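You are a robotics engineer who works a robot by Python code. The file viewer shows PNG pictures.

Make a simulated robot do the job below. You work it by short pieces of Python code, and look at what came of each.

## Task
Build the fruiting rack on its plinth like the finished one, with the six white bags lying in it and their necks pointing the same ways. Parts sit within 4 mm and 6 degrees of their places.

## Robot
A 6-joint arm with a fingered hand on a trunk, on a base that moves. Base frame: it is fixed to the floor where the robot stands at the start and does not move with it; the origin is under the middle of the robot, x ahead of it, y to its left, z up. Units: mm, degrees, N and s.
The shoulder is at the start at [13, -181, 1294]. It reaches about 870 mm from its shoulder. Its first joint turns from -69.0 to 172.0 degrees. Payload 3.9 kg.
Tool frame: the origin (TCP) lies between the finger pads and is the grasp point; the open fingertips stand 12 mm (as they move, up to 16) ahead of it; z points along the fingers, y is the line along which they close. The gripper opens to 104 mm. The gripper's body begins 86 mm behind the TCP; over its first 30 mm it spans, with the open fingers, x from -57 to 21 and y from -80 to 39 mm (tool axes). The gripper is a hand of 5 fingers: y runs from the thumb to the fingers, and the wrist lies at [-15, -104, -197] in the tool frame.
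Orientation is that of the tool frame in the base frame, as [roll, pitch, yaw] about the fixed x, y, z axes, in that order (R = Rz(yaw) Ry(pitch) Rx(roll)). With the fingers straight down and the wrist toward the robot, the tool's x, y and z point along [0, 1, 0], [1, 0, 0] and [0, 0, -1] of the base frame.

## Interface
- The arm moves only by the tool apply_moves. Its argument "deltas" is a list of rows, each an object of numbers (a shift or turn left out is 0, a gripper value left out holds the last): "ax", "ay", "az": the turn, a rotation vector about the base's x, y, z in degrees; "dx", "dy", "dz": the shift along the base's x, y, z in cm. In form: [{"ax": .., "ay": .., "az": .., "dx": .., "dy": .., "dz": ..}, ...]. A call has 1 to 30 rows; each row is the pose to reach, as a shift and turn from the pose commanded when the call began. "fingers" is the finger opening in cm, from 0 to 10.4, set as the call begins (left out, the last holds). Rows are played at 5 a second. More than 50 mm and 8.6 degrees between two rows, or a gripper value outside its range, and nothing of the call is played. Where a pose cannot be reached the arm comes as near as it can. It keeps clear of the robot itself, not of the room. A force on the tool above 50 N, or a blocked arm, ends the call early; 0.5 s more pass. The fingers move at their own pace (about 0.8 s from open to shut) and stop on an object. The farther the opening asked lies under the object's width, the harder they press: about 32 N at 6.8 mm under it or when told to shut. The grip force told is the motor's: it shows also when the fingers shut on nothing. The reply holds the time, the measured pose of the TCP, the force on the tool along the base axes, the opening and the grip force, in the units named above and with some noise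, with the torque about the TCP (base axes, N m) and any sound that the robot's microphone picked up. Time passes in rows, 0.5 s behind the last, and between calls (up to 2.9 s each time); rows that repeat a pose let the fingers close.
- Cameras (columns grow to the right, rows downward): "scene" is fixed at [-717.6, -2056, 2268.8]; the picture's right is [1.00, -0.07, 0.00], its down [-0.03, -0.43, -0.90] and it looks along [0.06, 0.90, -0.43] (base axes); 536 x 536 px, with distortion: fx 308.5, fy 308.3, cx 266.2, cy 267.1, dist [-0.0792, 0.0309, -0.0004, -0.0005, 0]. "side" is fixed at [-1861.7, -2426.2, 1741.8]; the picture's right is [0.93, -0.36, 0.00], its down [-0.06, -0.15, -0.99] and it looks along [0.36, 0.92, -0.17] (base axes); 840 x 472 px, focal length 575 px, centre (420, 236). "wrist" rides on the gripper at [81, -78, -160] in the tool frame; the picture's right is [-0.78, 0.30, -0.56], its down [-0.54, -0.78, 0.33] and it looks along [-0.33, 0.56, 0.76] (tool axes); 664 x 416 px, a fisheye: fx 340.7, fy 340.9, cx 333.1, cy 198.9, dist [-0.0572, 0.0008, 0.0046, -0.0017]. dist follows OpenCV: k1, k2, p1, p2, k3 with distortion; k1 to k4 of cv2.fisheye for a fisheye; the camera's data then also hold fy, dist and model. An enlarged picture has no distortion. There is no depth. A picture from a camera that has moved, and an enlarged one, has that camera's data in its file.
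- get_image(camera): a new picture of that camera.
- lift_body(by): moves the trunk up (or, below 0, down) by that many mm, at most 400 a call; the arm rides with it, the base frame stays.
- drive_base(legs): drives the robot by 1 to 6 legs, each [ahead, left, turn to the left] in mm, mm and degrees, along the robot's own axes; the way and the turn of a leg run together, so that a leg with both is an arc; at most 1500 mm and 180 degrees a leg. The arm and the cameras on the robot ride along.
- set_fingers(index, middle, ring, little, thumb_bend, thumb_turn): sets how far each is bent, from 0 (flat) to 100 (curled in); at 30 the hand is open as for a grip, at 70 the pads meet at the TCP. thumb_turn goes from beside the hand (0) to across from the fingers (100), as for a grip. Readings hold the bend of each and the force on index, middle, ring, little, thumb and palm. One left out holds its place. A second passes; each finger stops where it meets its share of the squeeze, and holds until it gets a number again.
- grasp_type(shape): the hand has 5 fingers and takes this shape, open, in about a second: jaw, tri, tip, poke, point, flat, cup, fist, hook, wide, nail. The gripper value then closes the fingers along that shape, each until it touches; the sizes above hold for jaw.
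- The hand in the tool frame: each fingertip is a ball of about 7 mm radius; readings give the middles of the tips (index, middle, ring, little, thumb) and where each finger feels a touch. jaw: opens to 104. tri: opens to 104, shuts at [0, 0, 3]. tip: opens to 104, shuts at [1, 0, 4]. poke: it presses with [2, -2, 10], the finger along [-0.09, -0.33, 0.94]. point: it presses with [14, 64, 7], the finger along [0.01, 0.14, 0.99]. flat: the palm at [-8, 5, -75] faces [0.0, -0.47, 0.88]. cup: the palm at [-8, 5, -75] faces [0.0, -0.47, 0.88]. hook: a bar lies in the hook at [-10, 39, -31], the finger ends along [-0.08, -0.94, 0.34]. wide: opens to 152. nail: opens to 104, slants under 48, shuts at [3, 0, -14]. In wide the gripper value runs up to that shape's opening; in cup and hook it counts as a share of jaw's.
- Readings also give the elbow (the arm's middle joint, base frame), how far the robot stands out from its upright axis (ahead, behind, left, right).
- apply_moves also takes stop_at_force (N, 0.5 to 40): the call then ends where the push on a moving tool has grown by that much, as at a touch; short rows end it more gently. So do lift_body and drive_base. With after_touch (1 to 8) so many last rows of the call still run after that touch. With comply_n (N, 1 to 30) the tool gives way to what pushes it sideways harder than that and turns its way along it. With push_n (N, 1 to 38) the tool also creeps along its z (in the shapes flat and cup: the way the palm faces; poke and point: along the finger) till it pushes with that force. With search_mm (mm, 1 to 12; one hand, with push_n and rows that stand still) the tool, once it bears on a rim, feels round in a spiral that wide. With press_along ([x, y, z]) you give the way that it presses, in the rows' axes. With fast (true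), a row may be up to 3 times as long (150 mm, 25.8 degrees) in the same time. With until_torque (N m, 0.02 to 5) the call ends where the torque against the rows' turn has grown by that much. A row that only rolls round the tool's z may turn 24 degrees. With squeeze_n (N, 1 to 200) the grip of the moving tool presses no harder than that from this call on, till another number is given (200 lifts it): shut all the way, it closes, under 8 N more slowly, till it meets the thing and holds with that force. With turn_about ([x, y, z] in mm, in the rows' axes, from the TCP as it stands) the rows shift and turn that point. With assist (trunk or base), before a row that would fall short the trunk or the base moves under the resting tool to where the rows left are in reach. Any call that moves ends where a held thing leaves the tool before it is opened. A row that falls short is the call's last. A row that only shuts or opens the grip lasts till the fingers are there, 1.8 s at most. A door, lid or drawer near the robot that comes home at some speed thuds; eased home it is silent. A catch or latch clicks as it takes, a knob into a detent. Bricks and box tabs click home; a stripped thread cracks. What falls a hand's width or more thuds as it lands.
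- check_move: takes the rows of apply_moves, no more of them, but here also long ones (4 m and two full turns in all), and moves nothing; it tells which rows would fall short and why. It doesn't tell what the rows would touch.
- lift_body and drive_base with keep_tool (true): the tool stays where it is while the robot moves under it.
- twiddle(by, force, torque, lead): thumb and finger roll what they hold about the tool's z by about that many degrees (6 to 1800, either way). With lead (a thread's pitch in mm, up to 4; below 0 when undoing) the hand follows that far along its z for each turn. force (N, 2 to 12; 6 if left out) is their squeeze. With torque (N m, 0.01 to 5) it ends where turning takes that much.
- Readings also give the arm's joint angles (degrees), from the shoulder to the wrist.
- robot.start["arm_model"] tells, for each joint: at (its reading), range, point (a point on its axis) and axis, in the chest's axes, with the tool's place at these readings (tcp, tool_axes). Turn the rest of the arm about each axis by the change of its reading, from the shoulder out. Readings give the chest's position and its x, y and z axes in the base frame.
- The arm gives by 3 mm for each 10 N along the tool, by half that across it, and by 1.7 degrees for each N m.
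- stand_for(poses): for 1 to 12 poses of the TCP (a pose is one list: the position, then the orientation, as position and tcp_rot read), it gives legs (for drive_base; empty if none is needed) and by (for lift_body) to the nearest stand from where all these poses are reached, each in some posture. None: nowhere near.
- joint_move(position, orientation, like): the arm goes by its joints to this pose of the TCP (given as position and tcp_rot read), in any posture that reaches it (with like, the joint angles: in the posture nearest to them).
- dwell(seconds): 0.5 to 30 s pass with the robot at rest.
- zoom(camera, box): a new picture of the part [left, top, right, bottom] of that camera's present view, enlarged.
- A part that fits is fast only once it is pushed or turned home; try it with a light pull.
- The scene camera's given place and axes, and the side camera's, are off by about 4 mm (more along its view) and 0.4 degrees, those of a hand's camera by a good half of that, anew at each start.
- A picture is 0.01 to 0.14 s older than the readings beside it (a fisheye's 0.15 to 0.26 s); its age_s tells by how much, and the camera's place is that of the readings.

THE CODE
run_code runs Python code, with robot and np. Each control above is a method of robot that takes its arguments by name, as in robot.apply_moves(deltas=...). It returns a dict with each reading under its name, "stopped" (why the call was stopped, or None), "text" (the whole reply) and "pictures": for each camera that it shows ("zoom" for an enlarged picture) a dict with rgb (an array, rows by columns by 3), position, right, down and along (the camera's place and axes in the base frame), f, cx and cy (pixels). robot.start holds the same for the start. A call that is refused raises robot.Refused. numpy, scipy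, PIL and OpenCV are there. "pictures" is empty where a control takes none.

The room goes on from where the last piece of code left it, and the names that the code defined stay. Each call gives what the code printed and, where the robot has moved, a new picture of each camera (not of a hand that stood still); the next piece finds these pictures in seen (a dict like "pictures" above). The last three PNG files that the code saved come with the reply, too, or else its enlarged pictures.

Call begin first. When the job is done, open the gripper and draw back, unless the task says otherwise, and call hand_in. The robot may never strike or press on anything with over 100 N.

Request:
begin()

```text
The code runs in /workdir/runs/start0.
clock: 0.0
position: [374.7, -665.2, 961.5]
tcp_rot: [-180.0, -0.1, 89.9]
force: [0.6, -0.7, -1.2]
torque: [0.0, -0.01, 0.02]
finger_gap: 103.6
finger_force: 0.1
shape: jaw
bend: [30.0, 30.0, 30.0, 30.0, 30.0, 97.0]
finger forces: [0.0, 0.1, 0.0, 0.1, 0.1, 0.1]
fingertips: [[6.4, 58.5, 2.8], [-10.4, 58.7, 3.7], [-28.0, 58.2, 0.4], [-42.8, 56.9, -18.6], [0.1, -59.0, 2.1]]
joint angles: [-35.0, 88.9, 0.0, 57.3, -30.4, 36.1, 114.1]
elbow: [33.3, -508.7, 1270.8]
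trunk travel left (down, up): [-396.0, 61.0]
robot x, y, heading: [-1.0, 0.1, 0.2]
stands out: [451.0, 284.0, 284.0, 761.0]
chest position: [-26.4, -5.7, 1293.5]
chest axes: [[0.9999, 0.0001, -0.0108], [0.0, 1.0, 0.0049], [0.0108, -0.0049, 0.9999]]
at 0 s; pictures: scene, wrist, side
```

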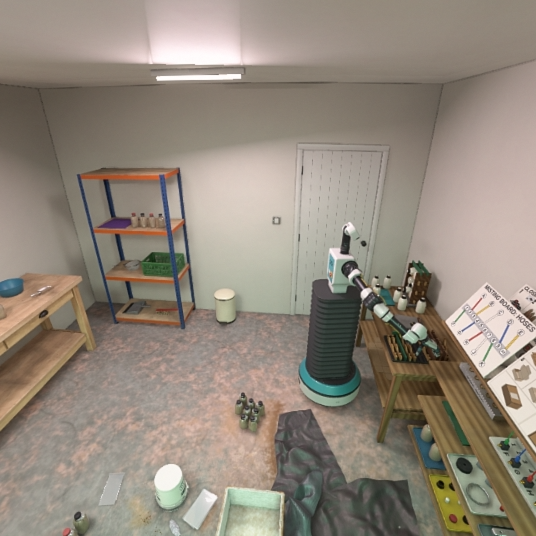

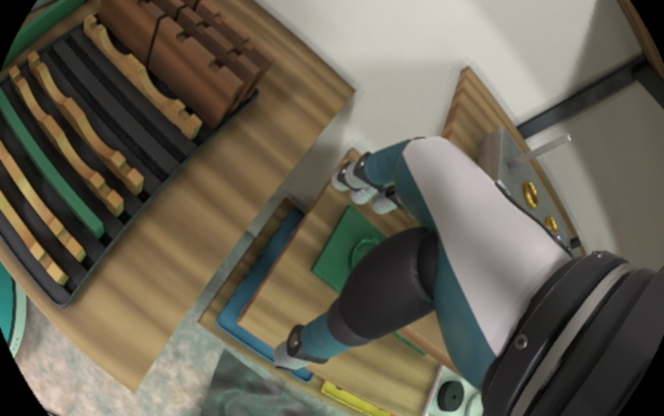

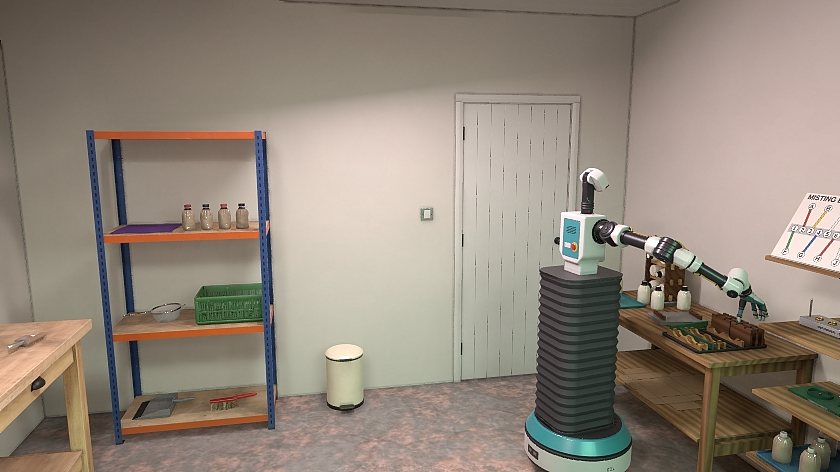

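```python
from PIL import Image
import cv2, time, os
print(robot.start.keys())
print(robot.start['arm_model'])
def save(p,name):
    Image.fromarray(p['rgb'] if isinstance(p,dict) else p).save(name)
z1=robot.zoom(camera='scene',box=[350,245,470,375])
z2=robot.zoom(camera='side',box=[610,235,790,375])
print(z1.keys())
for z in (z1,z2):
    p=z['pictures']['zoom']; print({k:(v if k!='rgb' else v.shape) for k,v in p.items()})
for k,p in robot.start['pictures'].items(): print(k,{k:(v if k!='rgb' else v.shape) for k,v in p.items()})
```

```text
dict_keys(['stopped', 'text', 'clock', 'position', 'tcp_rot', 'force', 'torque', 'finger_gap', 'finger_force', 'shape', 'bend', 'finger forces', 'fingertips', 'joint angles', 'elbow', 'trunk travel left (down, up)', 'robot x, y, heading', 'stands out', 'chest position', 'chest axes', 'pictures', 'arm_model'])
{'at': [-34.99, 88.93, 0.0, 57.32, -30.42, 36.12, 114.07], 'range': [[-66.0, 170.0], [-23.0, 147.0], [0.0, 0.0], [2.0, 144.0], [-164.0, 164.0], [-115.0, 115.0], [-172.0, 172.0]], 'point': [[40.1, -105.3, 1.6], [40.1, -175.0, 1.9], [39.0, -274.3, 0.9], [61.0, -506.0, -18.6], [113.8, -583.7, -57.0], [299.4, -669.9, -123.4], [332.9, -670.3, -167.0]], 'axis': [[-0.0001, -1.0, 0.0049], [-0.8192, 0.0028, 0.5735], [0.0, 0.0, 0.0], [0.5734, -0.0147, 0.8192], [0.6837, -0.5423, -0.4883], [0.723, 0.4128, 0.554], [0.6106, -0.0067, -0.7919]], 'slides': [False, False, False, False, False, False, False], 'tcp': [406.0, -656.6, -319.6], 'tool_axes': [[-0.0002, 1.0, -0.0085], [0.9999, 0.0003, 0.011], [0.011, -0.0085, -0.9999]]}
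dict_keys(['stopped', 'text', '3.97 times; it has an f, cx and cy of its own', 'pictures'])
{'position': array([ -717.6, -2056. ,  2268.8]), 'right': array([ 0.9978, -0.0656,  0.    ]), 'down': array([-0.0285, -0.4338, -0.9006]), 'along': array([ 0.0591,  0.8986, -0.4347]), 'f': 1224.3, 'cx': -319.8, 'cy': 90.3, 'age_s': 0.024, 'rgb': (536, 536, 3)}
{'position': array([-1861.7, -2426.2,  1741.8]), 'right': array([ 0.9315, -0.3637,  0.    ]), 'down': array([-0.0604, -0.1548, -0.9861]), 'along': array([ 0.3587,  0.9185, -0.1662]), 'f': 1938.1, 'cx': -524.0, 'cy': 3.4, 'age_s': 0.048, 'rgb': (472, 840, 3)}
scene {'position': array([ -717.6, -2056. ,  2268.8]), 'right': array([ 0.9978, -0.0656,  0.    ]), 'down': array([-0.0285, -0.4338, -0.9006]), 'along': array([ 0.0591,  0.8986, -0.4347]), 'f': 308.5, 'cx': 266.2, 'cy': 267.1, 'fy': 308.3, 'dist': array([-0.0792,  0.0309, -0.0004, -0.0005,  0.    ]), 'model': 'radial', 'age_s': 0.024, 'rgb': (536, 536, 3)}
wrist {'position': array([ 296. , -585.9, 1122.3]), 'right': array([ 0.2959, -0.7772,  0.5553]), 'down': array([-0.7768, -0.5341, -0.3337]), 'along': array([ 0.556 , -0.3325, -0.7618]), 'f': 340.7, 'cx': 333.1, 'cy': 198.9, 'fy': 340.9, 'dist': array([-0.0572,  0.0008,  0.0046, -0.0017]), 'model': 'fisheye', 'age_s': 0.198, 'rgb': (416, 664, 3)}
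side {'position': array([-1861.7, -2426.2,  1741.8]), 'right': array([ 0.9315, -0.3637,  0.    ]), 'down': array([-0.0604, -0.1548, -0.9861]), 'along': array([ 0.3587,  0.9185, -0.1662]), 'f': 574.9, 'cx': 420.0, 'cy': 236.0, 'age_s': 0.048, 'rgb': (472, 840, 3)}
at 0 s; pictures: 002_zoom.png, 003_zoom.png
```

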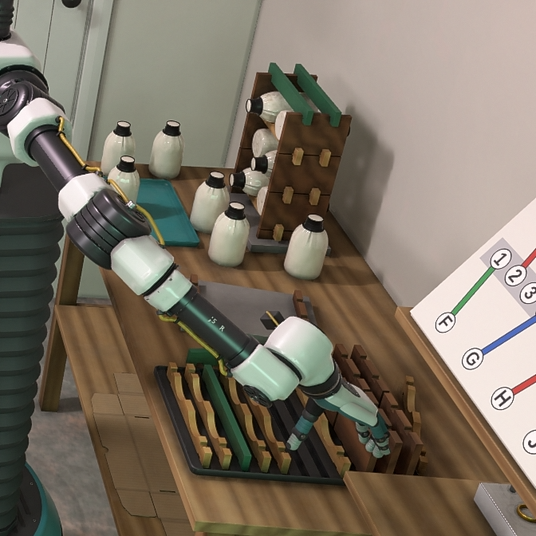

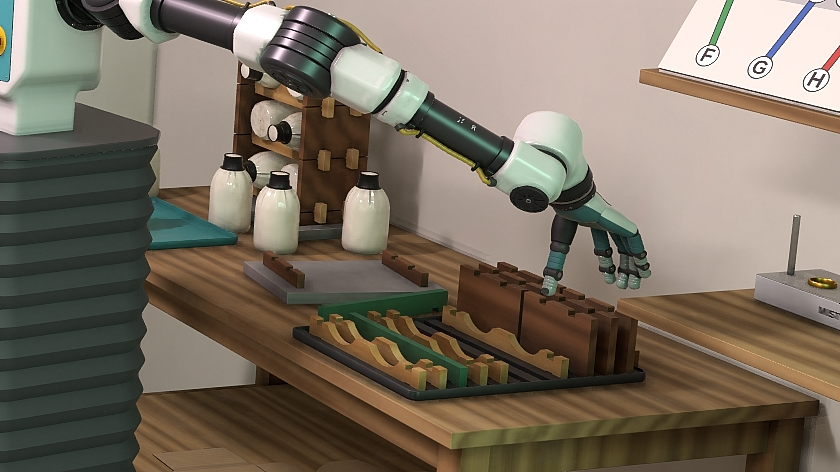

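```python
z1=robot.zoom(camera='side',box=[635,245,705,315])
z2=robot.zoom(camera='side',box=[655,295,775,365])
z3=robot.zoom(camera='scene',box=[390,255,440,315])
```

```text
at 0 s; pictures: 004_zoom.png, 005_zoom.png, 006_zoom.png
```

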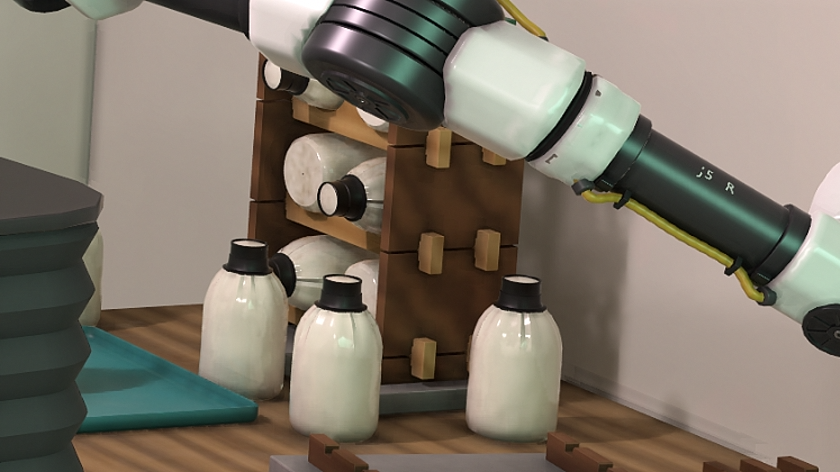

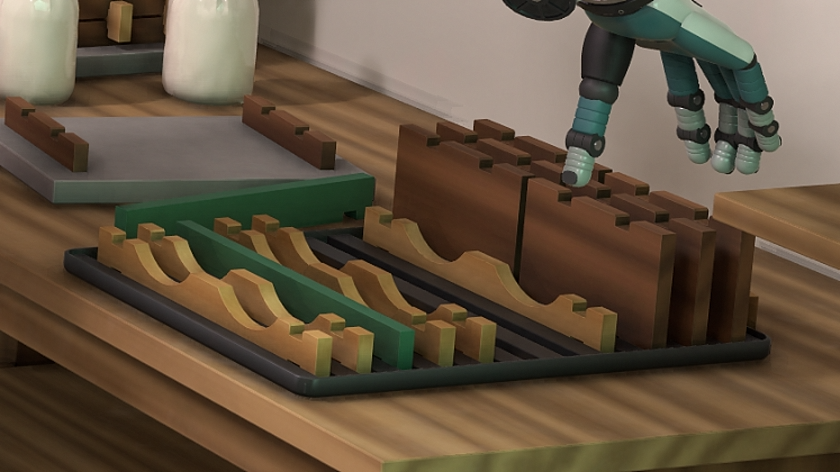

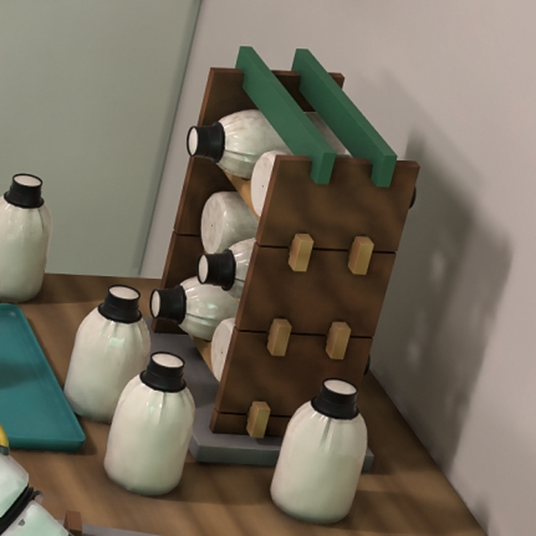

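```python
helpers = r'''
import numpy as np, cv2, pickle
from PIL import Image, ImageDraw
from scipy.spatial.transform import Rotation as Rot
from scipy.optimize import least_squares
np.set_printoptions(precision=1,suppress=True,linewidth=160)
def Rof(rpy): return Rot.from_euler('xyz',rpy,degrees=True).as_matrix()
def rpyof(R): return Rot.from_matrix(R).as_euler('xyz',degrees=True)
def rv(v): return Rot.from_rotvec(np.array(v,float),degrees=True).as_matrix()
def Rz(a): return rv([0,0,a])
def Rx(a): return rv([a,0,0])
def Ry(a): return rv([0,a,0])
def camR(p):
    M=np.array([p['right'],p['down'],p['along']],float).T
    U,S,Vt=np.linalg.svd(M); return U@Vt
def KD(p):
    return np.array([[p['f'],0,p['cx']],[0,p.get('fy',p['f']),p['cy']],[0,0,1.]])
def ray(p,uv):
    uv=np.array(uv,float).reshape(-1,1,2); K=KD(p); m=p.get('model')
    if m=='fisheye': n=cv2.fisheye.undistortPoints(uv,K,np.array(p['dist'],float))
    elif m=='radial': n=cv2.undistortPoints(uv,K,np.array(p['dist'],float))
    else: n=(uv-[p['cx'],p['cy']])/p['f']
    n=n.reshape(-1,2); d=np.c_[n,np.ones(len(n))]@camR(p).T
    d/=np.linalg.norm(d,axis=1)[:,None]
    return d[0] if len(d)==1 else d
def proj(p,X):
    X=np.array(X,float); one=X.ndim==1; X=X.reshape(-1,3)
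    c=(X-p['position'])@camR(p); m=p.get('model'); K=KD(p)
    if m=='fisheye':
        r=np.hypot(c[:,0],c[:,1]); th=np.arctan2(r,c[:,2]); k=p['dist']
        td=th*(1+k[0]*th**2+k[1]*th**4+k[2]*th**6+k[3]*th**8)
        s=td/np.maximum(r,1e-9); uv=np.c_[K[0,0]*s*c[:,0]+K[0,2],K[1,1]*s*c[:,1]+K[1,2]]
    elif m=='radial':
        uv=cv2.projectPoints(c,np.zeros(3),np.zeros(3),K,np.array(p['dist'],float))[0].reshape(-1,2)
    else: uv=c[:,:2]/c[:,2:]*p['f']+[p['cx'],p['cy']]
    return uv[0] if one else uv
def onz(p,uv,z):
    d=ray(p,uv); o=np.array(p['position'])
    if d.ndim==1: return o+d*(z-o[2])/d[2]
    return o+d*((z-o[2])/d[:,2])[:,None]
def onplane(p,uv,P0,n):
    d=ray(p,uv); o=np.array(p['position']); n=np.array(n,float)
    if d.ndim==1: return o+d*((np.array(P0)-o)@n)/(d@n)
    return o+d*(((np.array(P0)-o)@n)/(d@n))[:,None]
def tri(*obs):
    A=np.zeros((3,3)); b=np.zeros(3); L=[]
    for p,uv in obs:
        d=ray(p,uv); M=np.eye(3)-np.outer(d,d); A+=M; b+=M@p['position']; L.append((M,p['position']))
    X=np.linalg.solve(A,b)
    return X,np.array([np.linalg.norm(M@(X-o)) for M,o in L])
def save(p,name):
    Image.fromarray(p['rgb'] if isinstance(p,dict) else p).save(name)
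'''
open('/workdir/helpers.py','w').write(helpers); exec(helpers)
sc=dict(position=np.array([ -717.6, -2056. ,  2268.8]),right=np.array([ 0.9978, -0.0656,  0.    ]),down=np.array([-0.0285, -0.4338, -0.9006]),along=np.array([ 0.0591,  0.8986, -0.4347]),f=1224.3,cx=-319.8,cy=90.3)
sd=dict(position=np.array([-1861.7, -2426.2,  1741.8]),right=np.array([ 0.9315, -0.3637,  0.    ]),down=np.array([-0.0604, -0.1548, -0.9861]),along=np.array([ 0.3587,  0.9185, -0.1662]),f=1938.1,cx=-524.0,cy=3.4)
for n,a,b in [('table corner',(195,523),(452,433)),('bag R top',(314,218),(369,174)),('bag M top',(237,206),(280,173)),('bag L top',(217,175),(233,155)),('tray corner',(192,470),(415,393)),('shelf corner',(346,473),(617,300)),('thumb',(293,445),(549,293)),('sign corner',(397,308),(640,70))]:
    print(n,tri((sc,a),(sd,b)))
p1=z1['pictures']['zoom'];p2=z2['pictures']['zoom'];p3=z3['pictures']['zoom']
for n,a,b in [('bagR',(340,386),(521,279)),('bagM',(167,359),(342,278)),('bagL',(123,292),(249,243)),('rail1 end',(300,250),(438,148)),('rail low',(257,420),(425,358)),('neck mid',(204,270),(328,198))]:
    print(n,tri((p3,a),(p1,b)))
print(os.listdir('.'))
```

```text
table corner (array([ 223.5, -623.8,  758.2]), array([6.4, 6.4]))
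bag R top (array([770.6,  62.7, 894.1]), array([7.8, 7.8]))
bag M top (array([631. , 122.5, 894. ]), array([6.8, 6.8]))
bag L top (array([650.3, 256.7, 893.4]), array([6.9, 6.9]))
tray corner (array([ 261.9, -523.9,  774.1]), array([8.1, 8.1]))
shelf corner (array([ 370.4, -728.1,  954.9]), array([5.2, 5.2]))
thumb (array([ 324.8, -664.2,  951.9]), array([7.5, 7.5]))
sign corner (array([ 368.1, -730. , 1256.6]), array([4.6, 4.6]))
bagR (array([776.2,  66.8, 893.5]), array([7.2, 7.2]))
bagM (array([632.2, 124.8, 894.3]), array([7.5, 7.5]))
bagL (array([650.6, 257.2, 893.5]), array([7.8, 7.8]))
rail1 end (array([762.8, 157.5, 993.1]), array([8.1, 8.1]))
rail low (array([755.3, 147.2, 804. ]), array([7.9, 7.9]))
neck mid (array([711.7, 227.6, 935.2]), array([6.2, 6.2]))
['now.json', '.link', '.new', '.mark', '.shown', 'printed.txt', 'pics']
at 0 s; pictures: none, as the robot has not moved
```

```python
mh = r'''
S={'last':None}
PICS={}
LOG=[]
def upd(r):
    if 'position' in r: S['last']=r
    LOG.append({k:v for k,v in r.items() if k not in('pictures',)})
    return r
def pos(): return np.array(S['last']['position'],float)
def rot(): return Rof(S['last']['tcp_rot'])
def brief(r=None,tag=''):
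    r=r or S['last']
    print(tag,'t',r.get('clock'),'pos',np.array(r['position']),'rpy',np.array(r['tcp_rot']),'F',np.array(r['force']),'gap',r.get('finger_gap'),'gf',r.get('finger_force'),'STOP:'+str(r['stopped']) if r['stopped'] else '')
    for l in r['text'].split('\n'):
        if any(w in l.lower() for w in('sound','heard','short','thud','click','touch','slip','left the')): print('   >',l)
def mkrows(dp,dR=None,step=40,astep=7,n=None):
    dp=np.array(dp,float); v=np.zeros(3) if dR is None else Rot.from_matrix(dR).as_rotvec(degrees=True)
    n=n or max(1,int(np.ceil(np.linalg.norm(dp)/step)),int(np.ceil(np.linalg.norm(v)/astep)))
    return [row(dp*i/n,v*i/n) for i in range(1,n+1)]
def row(d,v=(0,0,0)):
    return dict(dx=float(d[0])/10,dy=float(d[1])/10,dz=float(d[2])/10,ax=float(v[0]),ay=float(v[1]),az=float(v[2]))
def am(rows,**kw): return upd(robot.apply_moves(deltas=rows,**kw))
def rel(dp,dR=None,step=40,astep=7,hold=0,**kw):
    rows=mkrows(dp,dR,step,astep); rows+= [rows[-1]]*hold
    assert len(rows)<=30,len(rows)
    return am(rows,**kw)
def goto(p,R=None,step=40,astep=7,hold=0,check=True,**kw):
    dp=np.array(p,float)-pos(); dR=None if R is None else R@rot().T
    rows=mkrows(dp,dR,step,astep)
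    if len(rows)+hold>30:
        mid=pos()+dp/2; Rm=None if R is None else rv(Rot.from_matrix(dR).as_rotvec(degrees=True)/2)@rot()
        r=goto(mid,Rm,step,astep,0,check,**kw)
        if r['stopped']: return r
        return goto(p,R,step,astep,hold,check,**kw)
    return am(rows+[rows[-1]]*hold,**kw)
def chk(p,R=None):
    dp=np.array(p,float)-pos(); dR=None if R is None else R@rot().T
    rows=mkrows(dp,dR,40,7)
    if len(rows)>30: rows=mkrows(dp,dR,n=30)
    return robot.check_move(deltas=rows)['text']
def snap(name,cam='wrist',box=None):
    if box is None: r=robot.get_image(camera=cam); p=r['pictures'][cam]
    else: r=robot.zoom(camera=cam,box=[int(b) for b in box]); p=r['pictures']['zoom']
    p=dict(p); p['tcp']=pos(); p['R']=rot(); p['cam']=cam
    PICS[name]=p; return p
R0=np.array([[0,1,0],[1,0,0],[0,0,-1.]]).T
'''
open('/workdir/motion.py','w').write(mh); exec(mh)
upd(robot.start)
print(chk([400,-400,1120],R0))
brief(rel([0,30,60]))
brief(goto([380,-400,1100],R0))
print(S['last']['text'])
```

```text
would fall short: row 1, 2, 3, 4, 5, 6, 7, 8 (row 1: the arm can't take that pose from this posture; short by 35.0 mm and 0.0 degrees; the last pose is in reach with the trunk moved by -200.0 mm; with assist the robot looks for a place from which the rows are in reach)
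fingertips at the last pose, as now bent (base frame): [[456.0, -392.0, 1121.0], [457.0, -409.0, 1120.0], [457.0, -426.0, 1124.0], [455.0, -441.0, 1143.0], [339.0, -398.0, 1121.0]]
 t 0.9 pos [ 375.2 -664.8  965.1] rpy [-179.9   -0.2   90. ] F [ 0.5 -0.2 -0.2] gap 103.6 gf 0.0 
   > out of reach, approached as far as the arm can: row 1 (row 1: the arm can't take that pose from this posture; short by 30.0 mm and 0.0 degrees)
 t 1.6 pos [ 376.  -662.4  965.3] rpy [-180.    -0.2   90. ] F [ 0.5 -0.2 -0.3] gap 103.6 gf 0.1 
   > out of reach, approached as far as the arm can: row 1 (row 1: the arm can't take that pose from this posture; short by 37.0 mm and 0.0 degrees)
clock: 1.6
position: [376.0, -662.4, 965.3]
tcp_rot: [-180.0, -0.2, 90.0]
force: [0.5, -0.2, -0.3]
torque: [0.03, 0.06, -0.02]
finger_gap: 103.6
finger_force: 0.1
shape: jaw
bend: [30.0, 30.0, 30.0, 30.0, 30.0, 97.0]
finger forces: [0.0, 0.0, 0.0, 0.0, 0.0, 0.0]
fingertips: [[6.4, 58.5, 2.8], [-10.4, 58.7, 3.7], [-28.0, 58.2, 0.4], [-42.8, 56.9, -18.6], [0.1, -59.0, 2.1]]
joint angles: [-27.0, 85.7, 0.0, 56.2, -42.0, 39.7, 119.8]
elbow: [29.2, -509.0, 1258.2]
out of reach, approached as far as the arm can: row 1 (row 1: the arm can't take that pose from this posture; short by 37.0 mm and 0.0 degrees)
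joints allow a turn about the tool's z of: [0.0, 0.0]
trunk travel left (down, up): [-396.0, 61.0]
robot x, y, heading: [-1.0, 0.1, 0.2]
stands out: [453.0, 284.0, 284.0, 766.0]
chest position: [-26.9, -6.0, 1292.0]
chest axes: [[0.9999, 0.0001, -0.0112], [0.0, 1.0, 0.0049], [0.0112, -0.0049, 0.9999]]
at 2 s; pictures: scene, wrist, side
```

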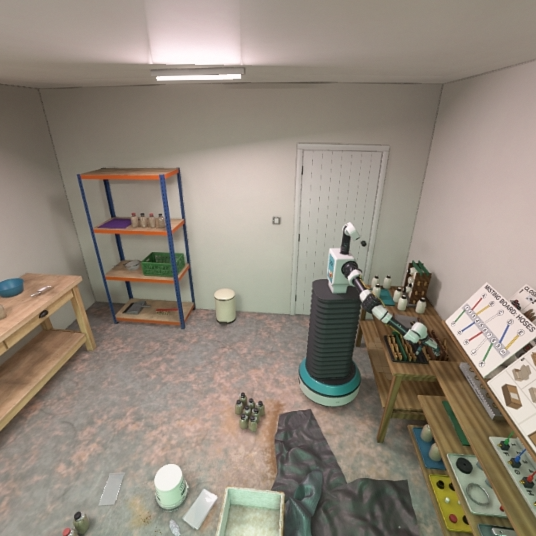

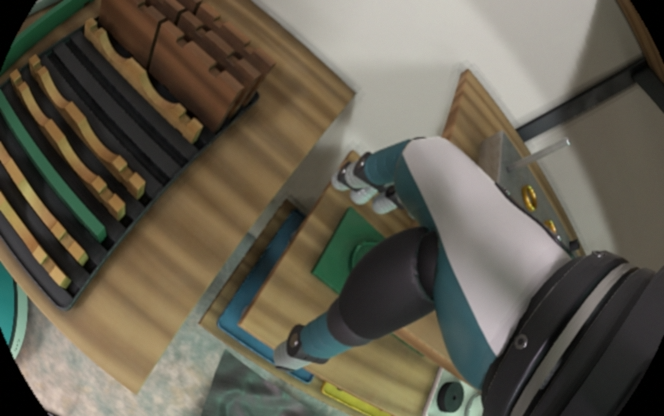

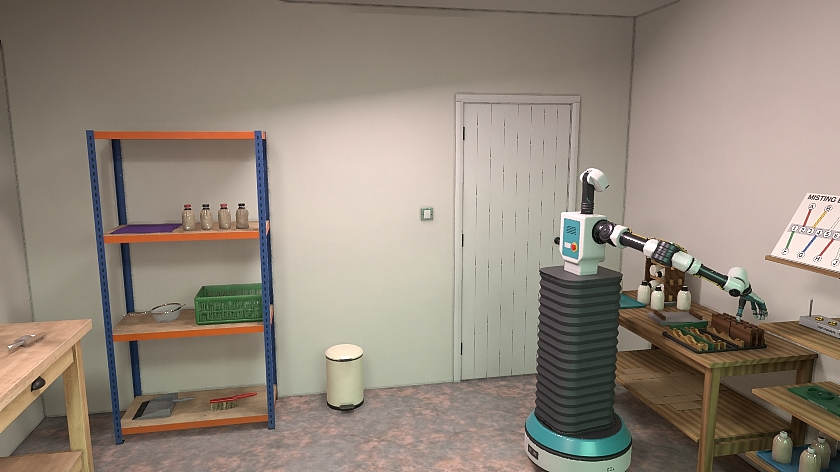

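```python
kin = r'''
AM=robot.start['arm_model']
Q0=np.array(AM['at']); PT=np.array(AM['point']); AX=np.array(AM['axis']); RNG=np.array(AM['range'])
ACT=[0,1,3,4,5,6]
for i in ACT: AX[i]/=np.linalg.norm(AX[i])
TA=np.array(AM['tool_axes']).T; U_,S_,V_=np.linalg.svd(TA); TA=U_@V_
TCP0=np.array(AM['tcp'])
def rodr(a,t):
    K=np.array([[0,-a[2],a[1]],[a[2],0,-a[0]],[-a[1],a[0],0]]); return np.eye(3)+np.sin(t)*K+(1-np.cos(t))*K@K
def fk_chest(q):
    R=np.eye(3); t=np.zeros(3); pts=[]; axs=[]
    for i in ACT:
        pts.append(R@PT[i]+t); axs.append(R@AX[i])
        Ri=rodr(AX[i],np.radians(q[i]-Q0[i]))
        t=t+R@(PT[i]-Ri@PT[i]); R=R@Ri
    return R@TCP0+t,R@TA,np.array(pts),np.array(axs)
def chest(r=None):
    r=r or S['last']; C=np.array(r['chest axes']).T; U,s,V=np.linalg.svd(C)
    return np.array(r['chest position'],float),U@V
def fk(q,ch=None):
    c,C=ch or chest(); p,R,pts,axs=fk_chest(q)
    return C@p+c,C@R,pts@C.T+c,axs@C.T
def jac(p,pts,axs):
    return np.r_[np.cross(axs,p-pts).T/300.,axs.T]
def ik(p,R,q0,ch=None,it=60):
    ch=ch or chest(); q=np.array(q0,float)
    for k in range(it):
        pp,RR,pts,axs=fk(q,ch)
        e=np.r_[(np.array(p)-pp)/300.,Rot.from_matrix(R@RR.T).as_rotvec()]
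        if np.abs(e).max()<3e-4: break
        J=jac(pp,pts,axs); dq=np.linalg.solve(J.T@J+1e-4*np.eye(6)+0.02*(e@e)*np.eye(6),J.T@e)
        dq*=min(1,0.5/np.abs(dq).max())
        q[ACT]+=np.degrees(dq); q=np.clip(q,RNG[:,0],RNG[:,1])
    ok=np.abs(e).max()<2e-3
    sv=np.linalg.svd(jac(pp,pts,axs),compute_uv=False)[-1]
    return q,ok,sv
def margin(q): return min(min(q[i]-RNG[i,0],RNG[i,1]-q[i]) for i in ACT)
def allik(p,R,ch=None,n=40,seed=0):
    rng=np.random.default_rng(seed); out=[]
    for k in range(n):
        q0=rng.uniform(RNG[:,0],RNG[:,1]); q,ok,sv=ik(p,R,q0,ch)
        if ok and not any(np.abs(q-o[0]).max()<3 for o in out): out.append((q,sv))
    return out
def qnow(): return np.array(S['last']['joint angles'],float)
'''
open('/workdir/kin.py','w').write(kin); exec(kin)
print(fk(qnow())[0],pos(),fk(qnow())[2])
for P in ([376,-662,965],[400,-400,1100],[400,-400,820],[550,-150,820],[550,-150,1100],[650,150,850],[600,450,850]):
    print(P)
    for q,sv in allik(P,R0): print('   ',q,round(sv,3),fk(q)[2][2],round(margin(q)))
```

```text
[ 376.9 -658.5  969.6] [ 376.  -662.4  965.3] [[  13.2 -111.3 1292.6]
 [  13.2 -181.  1292.6]
 [  28.2 -511.  1256.8]
 [  82.1 -589.6 1221.9]
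 [ 272.6 -673.  1167. ]
 [ 305.6 -673.2 1123. ]]
[376, -662, 965]
    [-14.6  79.5   0.   52.5 -56.8  45.9 123.6] 0.051 [  26.1 -506.4 1226.5] 48
    [-37.1  90.    0.   57.4 -26.8  35.6 112.3] 0.045 [  36.8 -512.  1274.4] 29
[400, -400, 1100]
[400, -400, 820]
    [-12.6  39.1   0.  106.1  30.3 -53.1  12.7] 0.339 [ -16.6 -389.8 1035.8] 38
[550, -150, 820]
    [ 18.4 -11.1   0.   82.1 -11.8 -63.    1.7] 0.435 [ 140.7 -117.1  992.5] 12
[550, -150, 1100]
    [  41.9  -15.4    0.   102.9  -16.1 -106.7   -3.6] 0.399 [ 246.   -93.1 1072.3] 8
[650, 150, 850]
[600, 450, 850]
at 2 s; pictures: none, as the robot has not moved
```

```python
qn=np.array([18,-5,0,90,-10,-70,0.])
for z in (850,1000,1100):
  for yaw in (-30,0,30,60,90):
    print('z',z,'yaw',yaw)
    for x in (350,450,550,650):
        s=''
        for y in range(-600,301,100):
            q,ok,sv=ik([x,y,z],Rz(yaw)@R0,qn,it=30)
            s+=(' %3d'%margin(q) if ok else '   .')
        print('   ',x,s)
```

```text
z 850 yaw -30
    350   33  34  25  21   0   .   .   .   .   .
    450   63  52  42  27   7   .   .   .   .   .
    550   35  50  39  26  11   .   .   .   .   .
    650    .   .  34  25  15   5   .   .   .   .
z 850 yaw 0
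    350    4  18  26  18  13   .   .   .   .   .
    450   62  55  41  35  16   .   .   .   .   .
    550    .  56  47  33  18   4   .   .   .   .
    650    .   .  34  30  19   9   0   .   .   .
z 850 yaw 30
    350   57  38  31  20  16   .   .   .   .   .
    450   21  50  49  38  28   6   .   .   .   .
    550    .  30  44  41  26  11   .   .   .   .
    650    .   .   .  35  25  15   5   .   .   .
z 850 yaw 60
    350   23  43  42  28  21  12   .   .   .   .
    450    .  26  31  30  23  16   .   .   .   .
    550    .   .  30  28  28  18   5   .   .   .
    650    .   .   .   .   .   .   .   .   .   .
z 850 yaw 90
    350    .  13  21  20  10   1   .   .   .   .
    450    .   .  10  10   8   7   3   .   .   .
    550    .   .   .  20  16  18   9   0   .   .
    650    .   .   .   .   .   .   .   .   .   .
z 1000 yaw -30
    350    .   .   .   3   .   .   .   .   .   .
    450   51  34  19  11   2   .   .   .   .   .
    550   43  33  24  20   9   .   .   .   .   .
    650    .  42  36  25  13   2   .   .   .   .
z 1000 yaw 0
    350    .   .   .   .   1   .   .   .   .   .
    450   58  38  25  18  11   .   .   .   .   .
    550   42  37  29  22  17   .   .   .   .   .
    650    .  31  38  32  19   6   .   .   .   .
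z 1000 yaw 30
    350    .   .   .   .   .   .   .   .   .   .
    450   32  48  33  22   8   1   .   .   .   .
    550    .  29  27  21  16   9   .   .   .   .
    650    .   .  35  30  26  13   2   .   .   .
z 1000 yaw 60
    350   23   .   .   .   4   .   .   .   .   .
    450    .  17  25  20   6   .   .   .   .   .
    550    .   .  13  12   9   8   1   .   .   .
    650    .   .   .  26  22  19   8   0   .   .
z 1000 yaw 90
    350    .  11  27  24   5   .   .   .   .   .
    450    .   .   .   .   .   .   .   .   .   .
    550    .   .   .   .   .   .   3   .   .   .
    650    .   .   .   .   .   .   .   .   .   .
z 1100 yaw -30
    350    .   .   .   .   .   .   .   .   .   .
    450    .  29   4   .   1   .   .   .   .   .
    550   30  20  11   7   8   .   .   .   .   .
    650    .  36  26  22  13   1   .   .   .   .
z 1100 yaw 0
    350    .   .   .   .   .   .   .   .   .   .
    450   48   .  21   1   .   .   .   .   .   .
    550   30  24  16   7   6   .   .   .   .   .
    650    .  37  27  22  19   6   .   .   .   .
z 1100 yaw 30
    350    .   .   .   .   .   .   .   .   .   .
    450   21  40  30  18   .   .   .   .   .   .
    550    .  17  15   9   2   3   .   .   .   .
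    650    .   .  24  19  17  13   1   .   .   .
z 1100 yaw 60
    350   15   .   .   .   1   .   .   .   .   .
    450    .   8  16  12   .   .   .   .   .   .
    550    .   .   3   2   .   .   1   .   .   .
    650    .   .   .  15  12  14   8   .   .   .
z 1100 yaw 90
    350    .   4  22  21   3   .   .   .   .   .
    450    .   .   .   .   .   .   .   .   .   .
    550    .   .   .   .   .   .   .   .   .   .
    650    .   .   .   .   .   .   .   .   .   .
at 2 s; pictures: none, as the robot has not moved
```

```python
q,ok,sv=ik([520,-470,1020],R0,qn); print(q,ok,sv)
qa=qnow()
for s in np.linspace(0,1,11):
    p,R,pts,ax=fk(qa+(q-qa)*s); print(round(s,1),p,rpyof(R),pts[2],pts[4], round(np.linalg.svd(jac(p,pts,ax),compute_uv=False)[-1],3))
print(chk([480,-600,990],R0))
print(chk([440,-640,965],R0))
```

```text
[ 24.3  46.3   0.   94.8  45.6 -80.    3.5] True 0.2702018794236997
0.0 [ 376.9 -658.5  969.6] [-180.     0.1   90. ] [  28.2 -511.  1256.8] [ 272.6 -673.  1167. ] 0.008
0.1 [ 430.3 -663.4  999.4] [165.1   4.2  88.4] [  22.6 -508.5 1237.4] [ 278.6 -662.2 1163.7] 0.011
0.2 [ 467.3 -675.8 1031.7] [153.1   7.5  82.6] [  20.9 -504.5 1217.1] [ 286.7 -650.3 1161.2] 0.02
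0.3 [ 488.2 -691.3 1057. ] [144.9   8.8  74.4] [  22.9 -499.  1196.5] [ 296.9 -637.2 1159.5] 0.008
0.4 [ 497.3 -703.5 1068.7] [141.4   8.4  66.2] [  28.8 -491.9 1176.3] [ 309.4 -622.5 1159.1] 0.035
0.5 [ 500.6 -705.3 1065.4] [142.8   7.3  59.7] [  38.4 -483.4 1157.1] [ 324.2 -605.8 1160.3] 0.097
0.6 [ 503.3 -690.9 1050.5] [148.2   6.3  56.6] [  51.5 -473.4 1139.5] [ 340.9 -587.  1164. ] 0.163
0.7 [ 508.2 -657.3 1031.4] [156.3   5.6  57.9] [  67.9 -462.1 1124. ] [ 359.3 -565.6 1170.8] 0.214
0.8 [ 514.9 -605.7 1016.3] [165.4   4.6  64. ] [  87.2 -449.4 1111.2] [ 378.5 -541.5 1181.5] 0.245
0.9 [ 520.1 -540.8 1011.5] [173.8   2.6  74.9] [ 108.9 -435.5 1101.5] [ 397.7 -514.6 1196.8] 0.261
1.0 [ 520. -470. 1020.] [180.  -0.  90.] [ 132.4 -420.3 1095.3] [ 415.5 -485.1 1217.2] 0.27
every row is in reach
fingertips at the last pose, as now bent (base frame): [[535.0, -592.0, 989.0], [536.0, -609.0, 988.0], [536.0, -626.0, 992.0], [534.0, -641.0, 1011.0], [418.0, -598.0, 991.0]]
every row is in reach
fingertips at the last pose, as now bent (base frame): [[495.0, -632.0, 964.0], [496.0, -649.0, 963.0], [496.0, -666.0, 967.0], [494.0, -681.0, 986.0], [378.0, -638.0, 966.0]]
at 2 s; pictures: scene, wrist, side
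```

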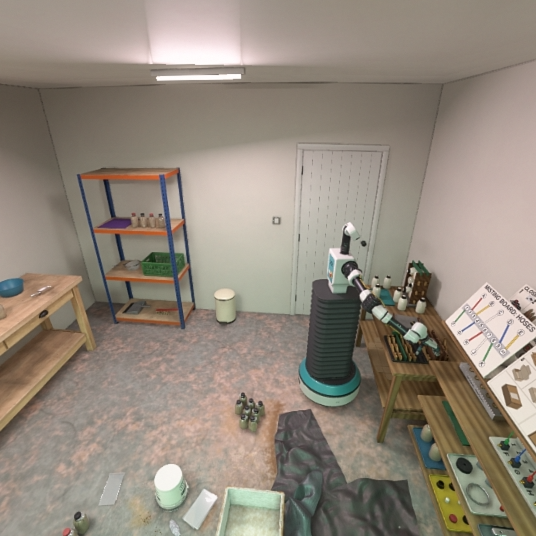

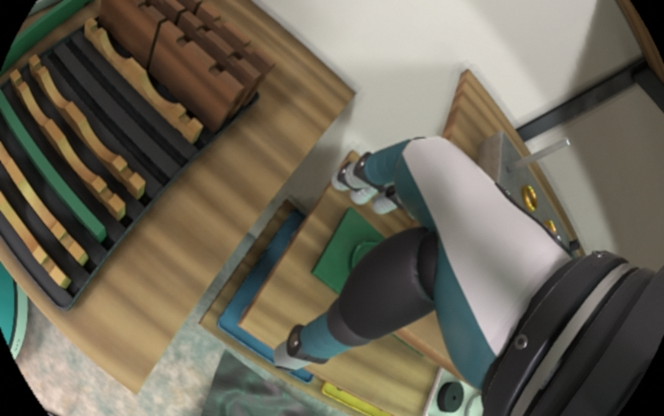

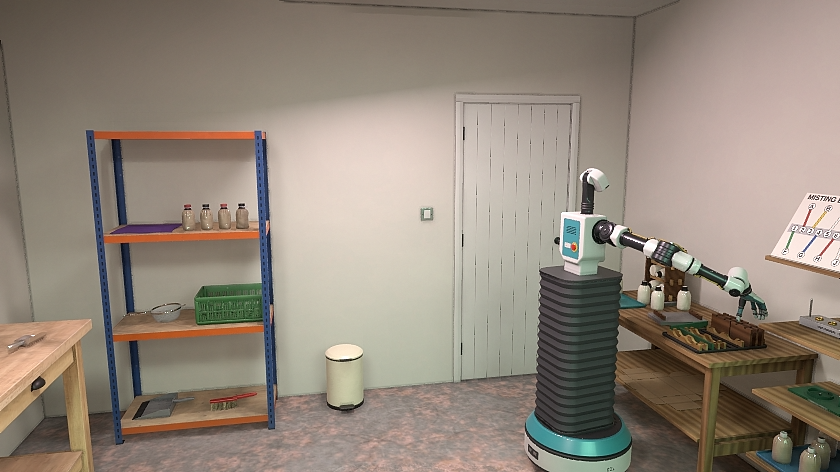

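```python
for uv in [(195,523),(150,392),(103,265),(80,165),(230,168),(330,215),(400,325)]: print(uv,onz(sc,uv,765))
for uv in [(452,433),(300,360),(150,285),(818,402),(600,290),(390,228)]: print(uv,onz(sd,uv,752))
brief(goto([480,-600,990],R0))
print(qnow())
print(chk([520,-450,1020],R0))
```

```text
(195, 523) [ 218.2 -622.6  765. ]
(150, 392) [ 278.5 -300.5  765. ]
(103, 265) [349.4 117.6 765. ]
(80, 165) [459.3 556.7 765. ]
(230, 168) [827.5 517.2 765. ]
(330, 215) [955.8 285.3 765. ]
(400, 325) [ 867.8 -132.4  765. ]
(452, 433) [ 233.3 -622.7  752. ]
(300, 360) [ 255.6 -332.1  752. ]
(150, 285) [293.6  35.3 752. ]
(818, 402) [ 797.4 -723.2  752. ]
(600, 290) [ 961.7 -254.   752. ]
(390, 228) [929.9 146.9 752. ]
 t 3.9 pos [ 476.4 -597.3  990.9] rpy [-180.     0.1   90. ] F [0.  0.4 0.2] gap 103.5 gf 0.0 
[  22.7   63.4    0.    54.4 -103.5   62.4  144. ]
every row is in reach
fingertips at the last pose, as now bent (base frame): [[579.0, -445.0, 1018.0], [579.0, -462.0, 1017.0], [579.0, -479.0, 1021.0], [577.0, -494.0, 1040.0], [461.0, -451.0, 1020.0]]
at 4 s; pictures: scene, wrist, side
```

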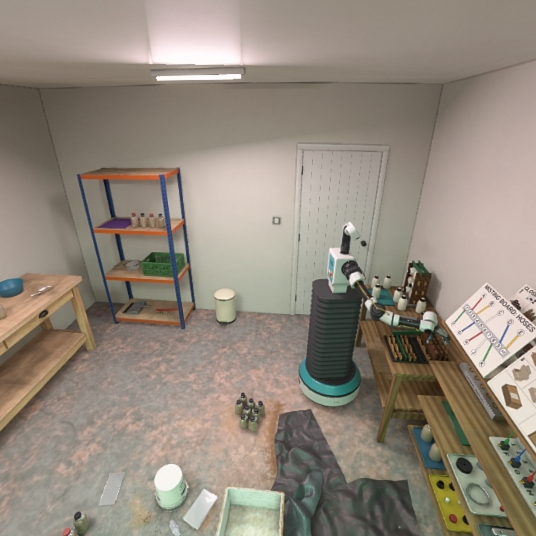

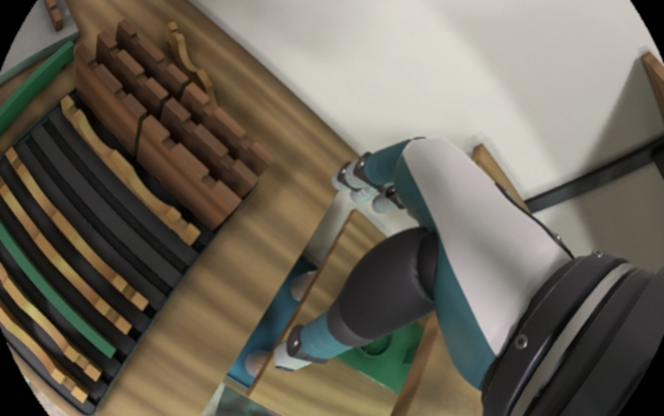

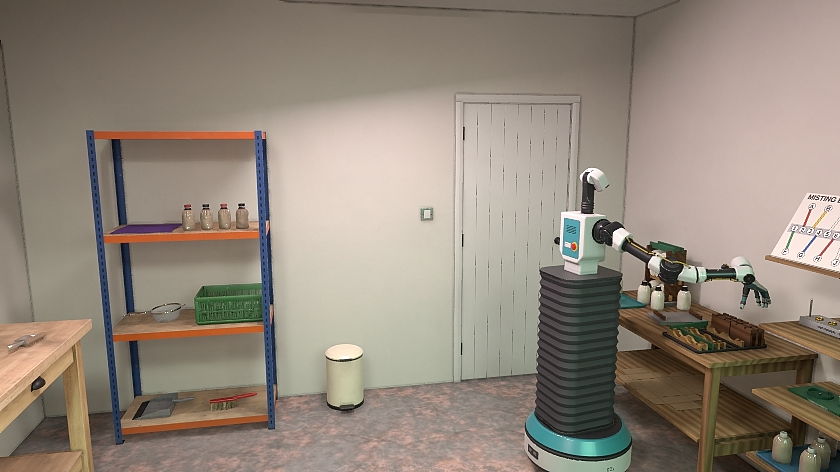

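```python
snap('a0')
brief(goto([520,-450,1050],R0,hold=1))
print(qnow())
snap('a1')
qa=qnow()
q,ok,sv=ik([540,-400,1080],R0,qn); print(q,ok,sv)
for s in np.linspace(0,1,11):
    p,R,pts,ax=fk(qa+(q-qa)*s); print(round(s,1),p,rpyof(R),pts[2],pts[4], round(np.linalg.svd(jac(p,pts,ax),compute_uv=False)[-1],3))
```

```text
t 5.4 pos [ 521.4 -450.2 1050.8] rpy [-180.     0.1   90. ] F [ 0.  -0.8  0.6] gap 103.5 gf 0.0 
[  29.4   55.5    0.    80.4 -123.4   76.5  171.7]
[ 34.7  34.4   0.  100.5  34.6 -95.7   6. ] True 0.30359380467116087
0.0 [ 520.3 -445.6 1053.7] [-179.8    0.6   90. ] [ 129.7 -453.9 1145. ] [ 416.3 -458.6 1251.4] 0.296
0.1 [ 573.2 -385.9 1123.8] [157.8   1.3 106.1] [ 135.9 -446.9 1137.5] [ 411.9 -444.6 1267.3] 0.311
0.2 [ 602.6 -351.7 1214.9] [135.    6.5 111.4] [ 142.2 -439.5 1130.3] [ 406.6 -436.3 1281.6] 0.27
0.3 [ 611.2 -355.4 1305.3] [114.1   9.  105.9] [ 148.4 -431.7 1123.4] [ 401.7 -432.8 1293.2] 0.182
0.4 [ 607.8 -395.6 1370. ] [99.5  4.6 94.5] [ 154.6 -423.6 1116.9] [ 398.2 -432.9 1301.1] 0.087
0.5 [ 603.1 -456.  1389.9] [95.7 -4.4 81.8] [ 160.8 -415.1 1110.7] [ 397.3 -435.  1304.8] 0.025
0.6 [ 603.3 -510.5 1360.3] [103.9 -12.   69.3] [ 167.  -406.4 1104.9] [ 399.5 -437.3 1304.4] 0.165
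0.7 [ 606.2 -534.9 1292.3] [121.  -13.3  59.8] [ 173.1 -397.3 1099.5] [ 404.9 -437.8 1300.5] 0.311
0.8 [ 602.6 -518.  1208.4] [141.3  -8.3  58.6] [ 179.2 -388.  1094.5] [ 413.2 -435.1 1293.8] 0.347
0.9 [ 582.  -466.3 1132.3] [161.5  -2.   69.1] [ 185.1 -378.4 1089.9] [ 423.8 -427.8 1285.7] 0.325
1.0 [ 540. -400. 1080.] [180.  -0.  90.] [ 191.  -368.5 1085.6] [ 435.5 -415.1 1277.2] 0.304
at 5 s; pictures: scene, wrist, side
```

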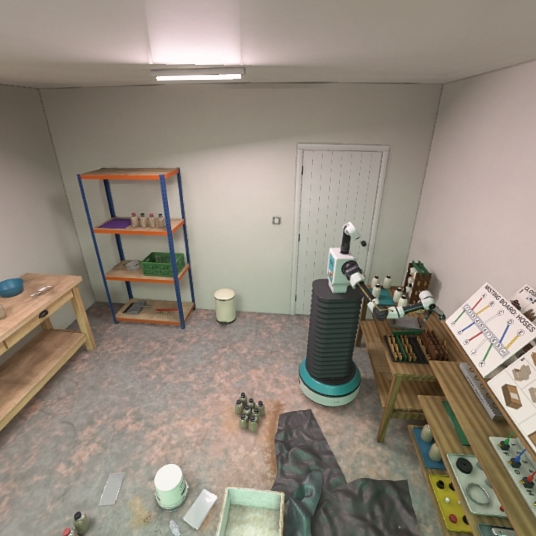

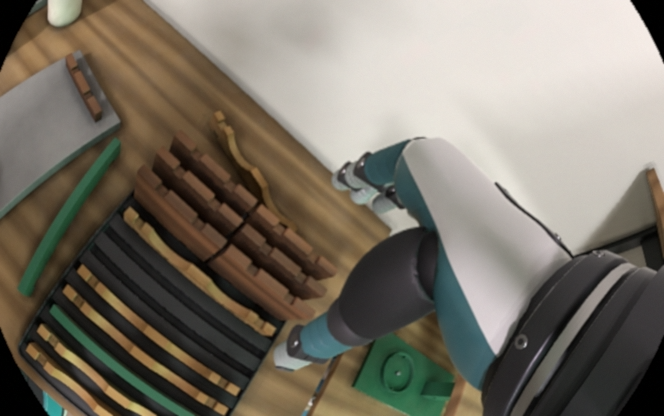

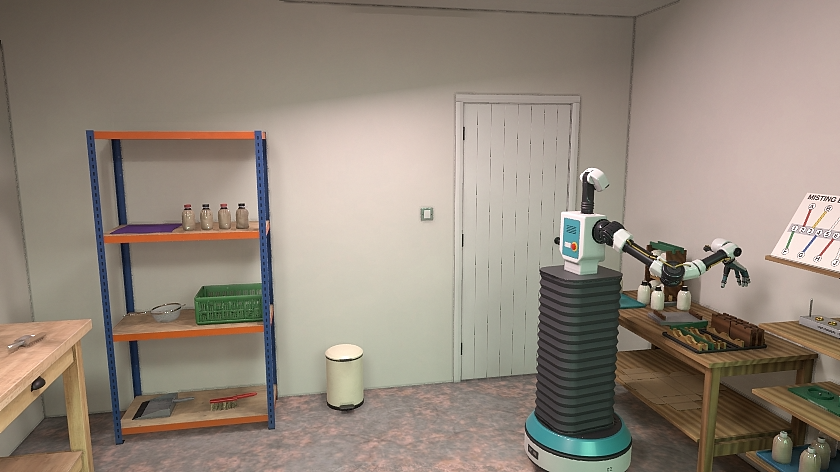

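```python
def jm(q):
    p,R,_,_=fk(q)
    return upd(robot.joint_move(position=[float(v) for v in p],orientation=[float(v) for v in rpyof(R)],like=[float(v) for v in q]))
try:
    brief(jm(q))
except robot.Refused as e:
    print('ref',e)
    brief(jm(qa+(q-qa)*0.35)); print(qnow())
    brief(jm(qa+(q-qa)*0.68)); print(qnow())
    brief(jm(q))
print(qnow())
```

```text
t 11.8 pos [ 539.9 -400.8 1079.4] rpy [-179.9   -0.2   90. ] F [ 0.1  0.  -0.1] gap 103.5 gf 0.0 
[ 35.1  34.    0.  101.2  34.2 -96.8   6.2]
at 12 s; pictures: scene, wrist, side
```

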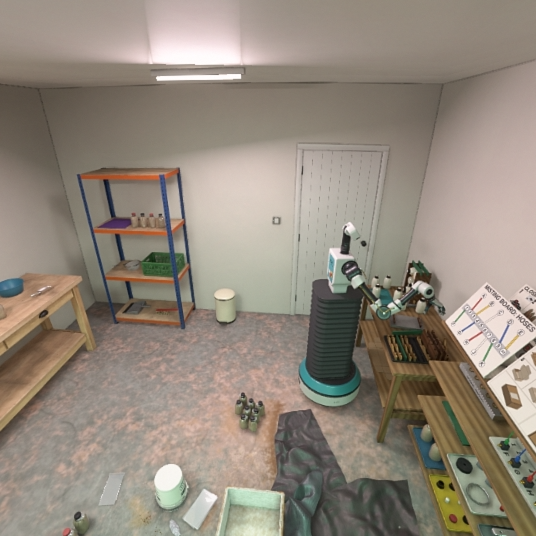

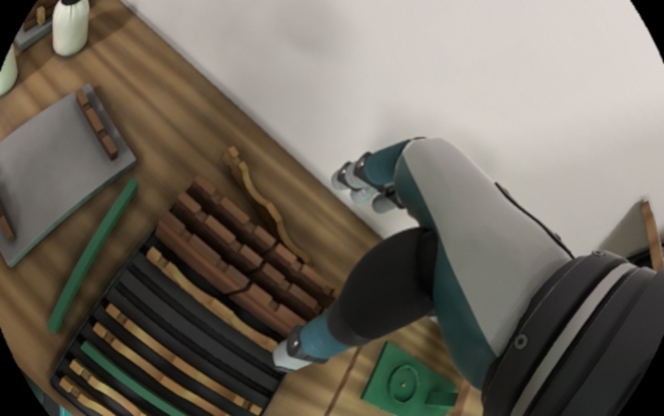

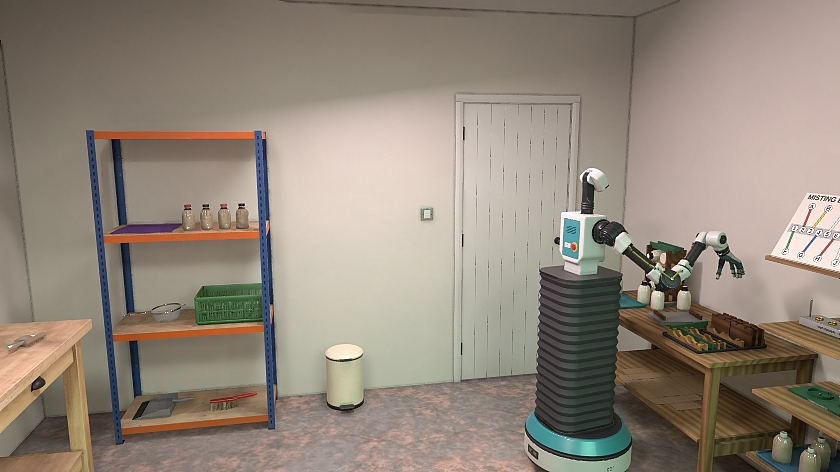

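```python
snap('b0')
a=snap('b_plinth',box=[0,70,190,280]); 
b=snap('b_panels',box=[130,130,350,360]);
c=snap('b_tray',box=[40,210,300,416]);
for n in ('b_plinth','b_panels','b_tray'): print({k:(v if k!='rgb' else v.shape) for k,v in PICS[n].items()})
```

```text
{'position': array([ 460.4, -320.2, 1240. ]), 'right': array([ 0.3, -0.8,  0.6]), 'down': array([-0.8, -0.5, -0.3]), 'along': array([ 0.6, -0.3, -0.8]), 'f': 257.6, 'cx': 552.3, 'cy': 552.3, 'age_s': 0.192, 'rgb': (664, 664, 3), 'tcp': array([ 539.9, -400.8, 1079.4]), 'R': array([[ 0.,  1., -0.],
       [ 1.,  0.,  0.],
       [ 0., -0., -1.]]), 'cam': 'wrist'}
{'position': array([ 460.4, -320.2, 1240. ]), 'right': array([ 0.3, -0.8,  0.6]), 'down': array([-0.8, -0.5, -0.3]), 'along': array([ 0.6, -0.3, -0.8]), 'f': 767.3, 'cx': 612.9, 'cy': 184.9, 'age_s': 0.192, 'rgb': (664, 664, 3), 'tcp': array([ 539.9, -400.8, 1079.4]), 'R': array([[ 0.,  1., -0.],
       [ 1.,  0.,  0.],
       [ 0., -0., -1.]]), 'cam': 'wrist'}
{'position': array([ 460.4, -320.2, 1240. ]), 'right': array([ 0.3, -0.8,  0.6]), 'down': array([-0.8, -0.5, -0.3]), 'along': array([ 0.6, -0.3, -0.8]), 'f': 314.4, 'cx': 674.1, 'cy': -10.4, 'age_s': 0.192, 'rgb': (664, 664, 3), 'tcp': array([ 539.9, -400.8, 1079.4]), 'R': array([[ 0.,  1., -0.],
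       [ 1.,  0.,  0.],
       [ 0., -0., -1.]]), 'cam': 'wrist'}
at 12 s; pictures: 024_zoom.png, 025_zoom.png, 026_zoom.png
```

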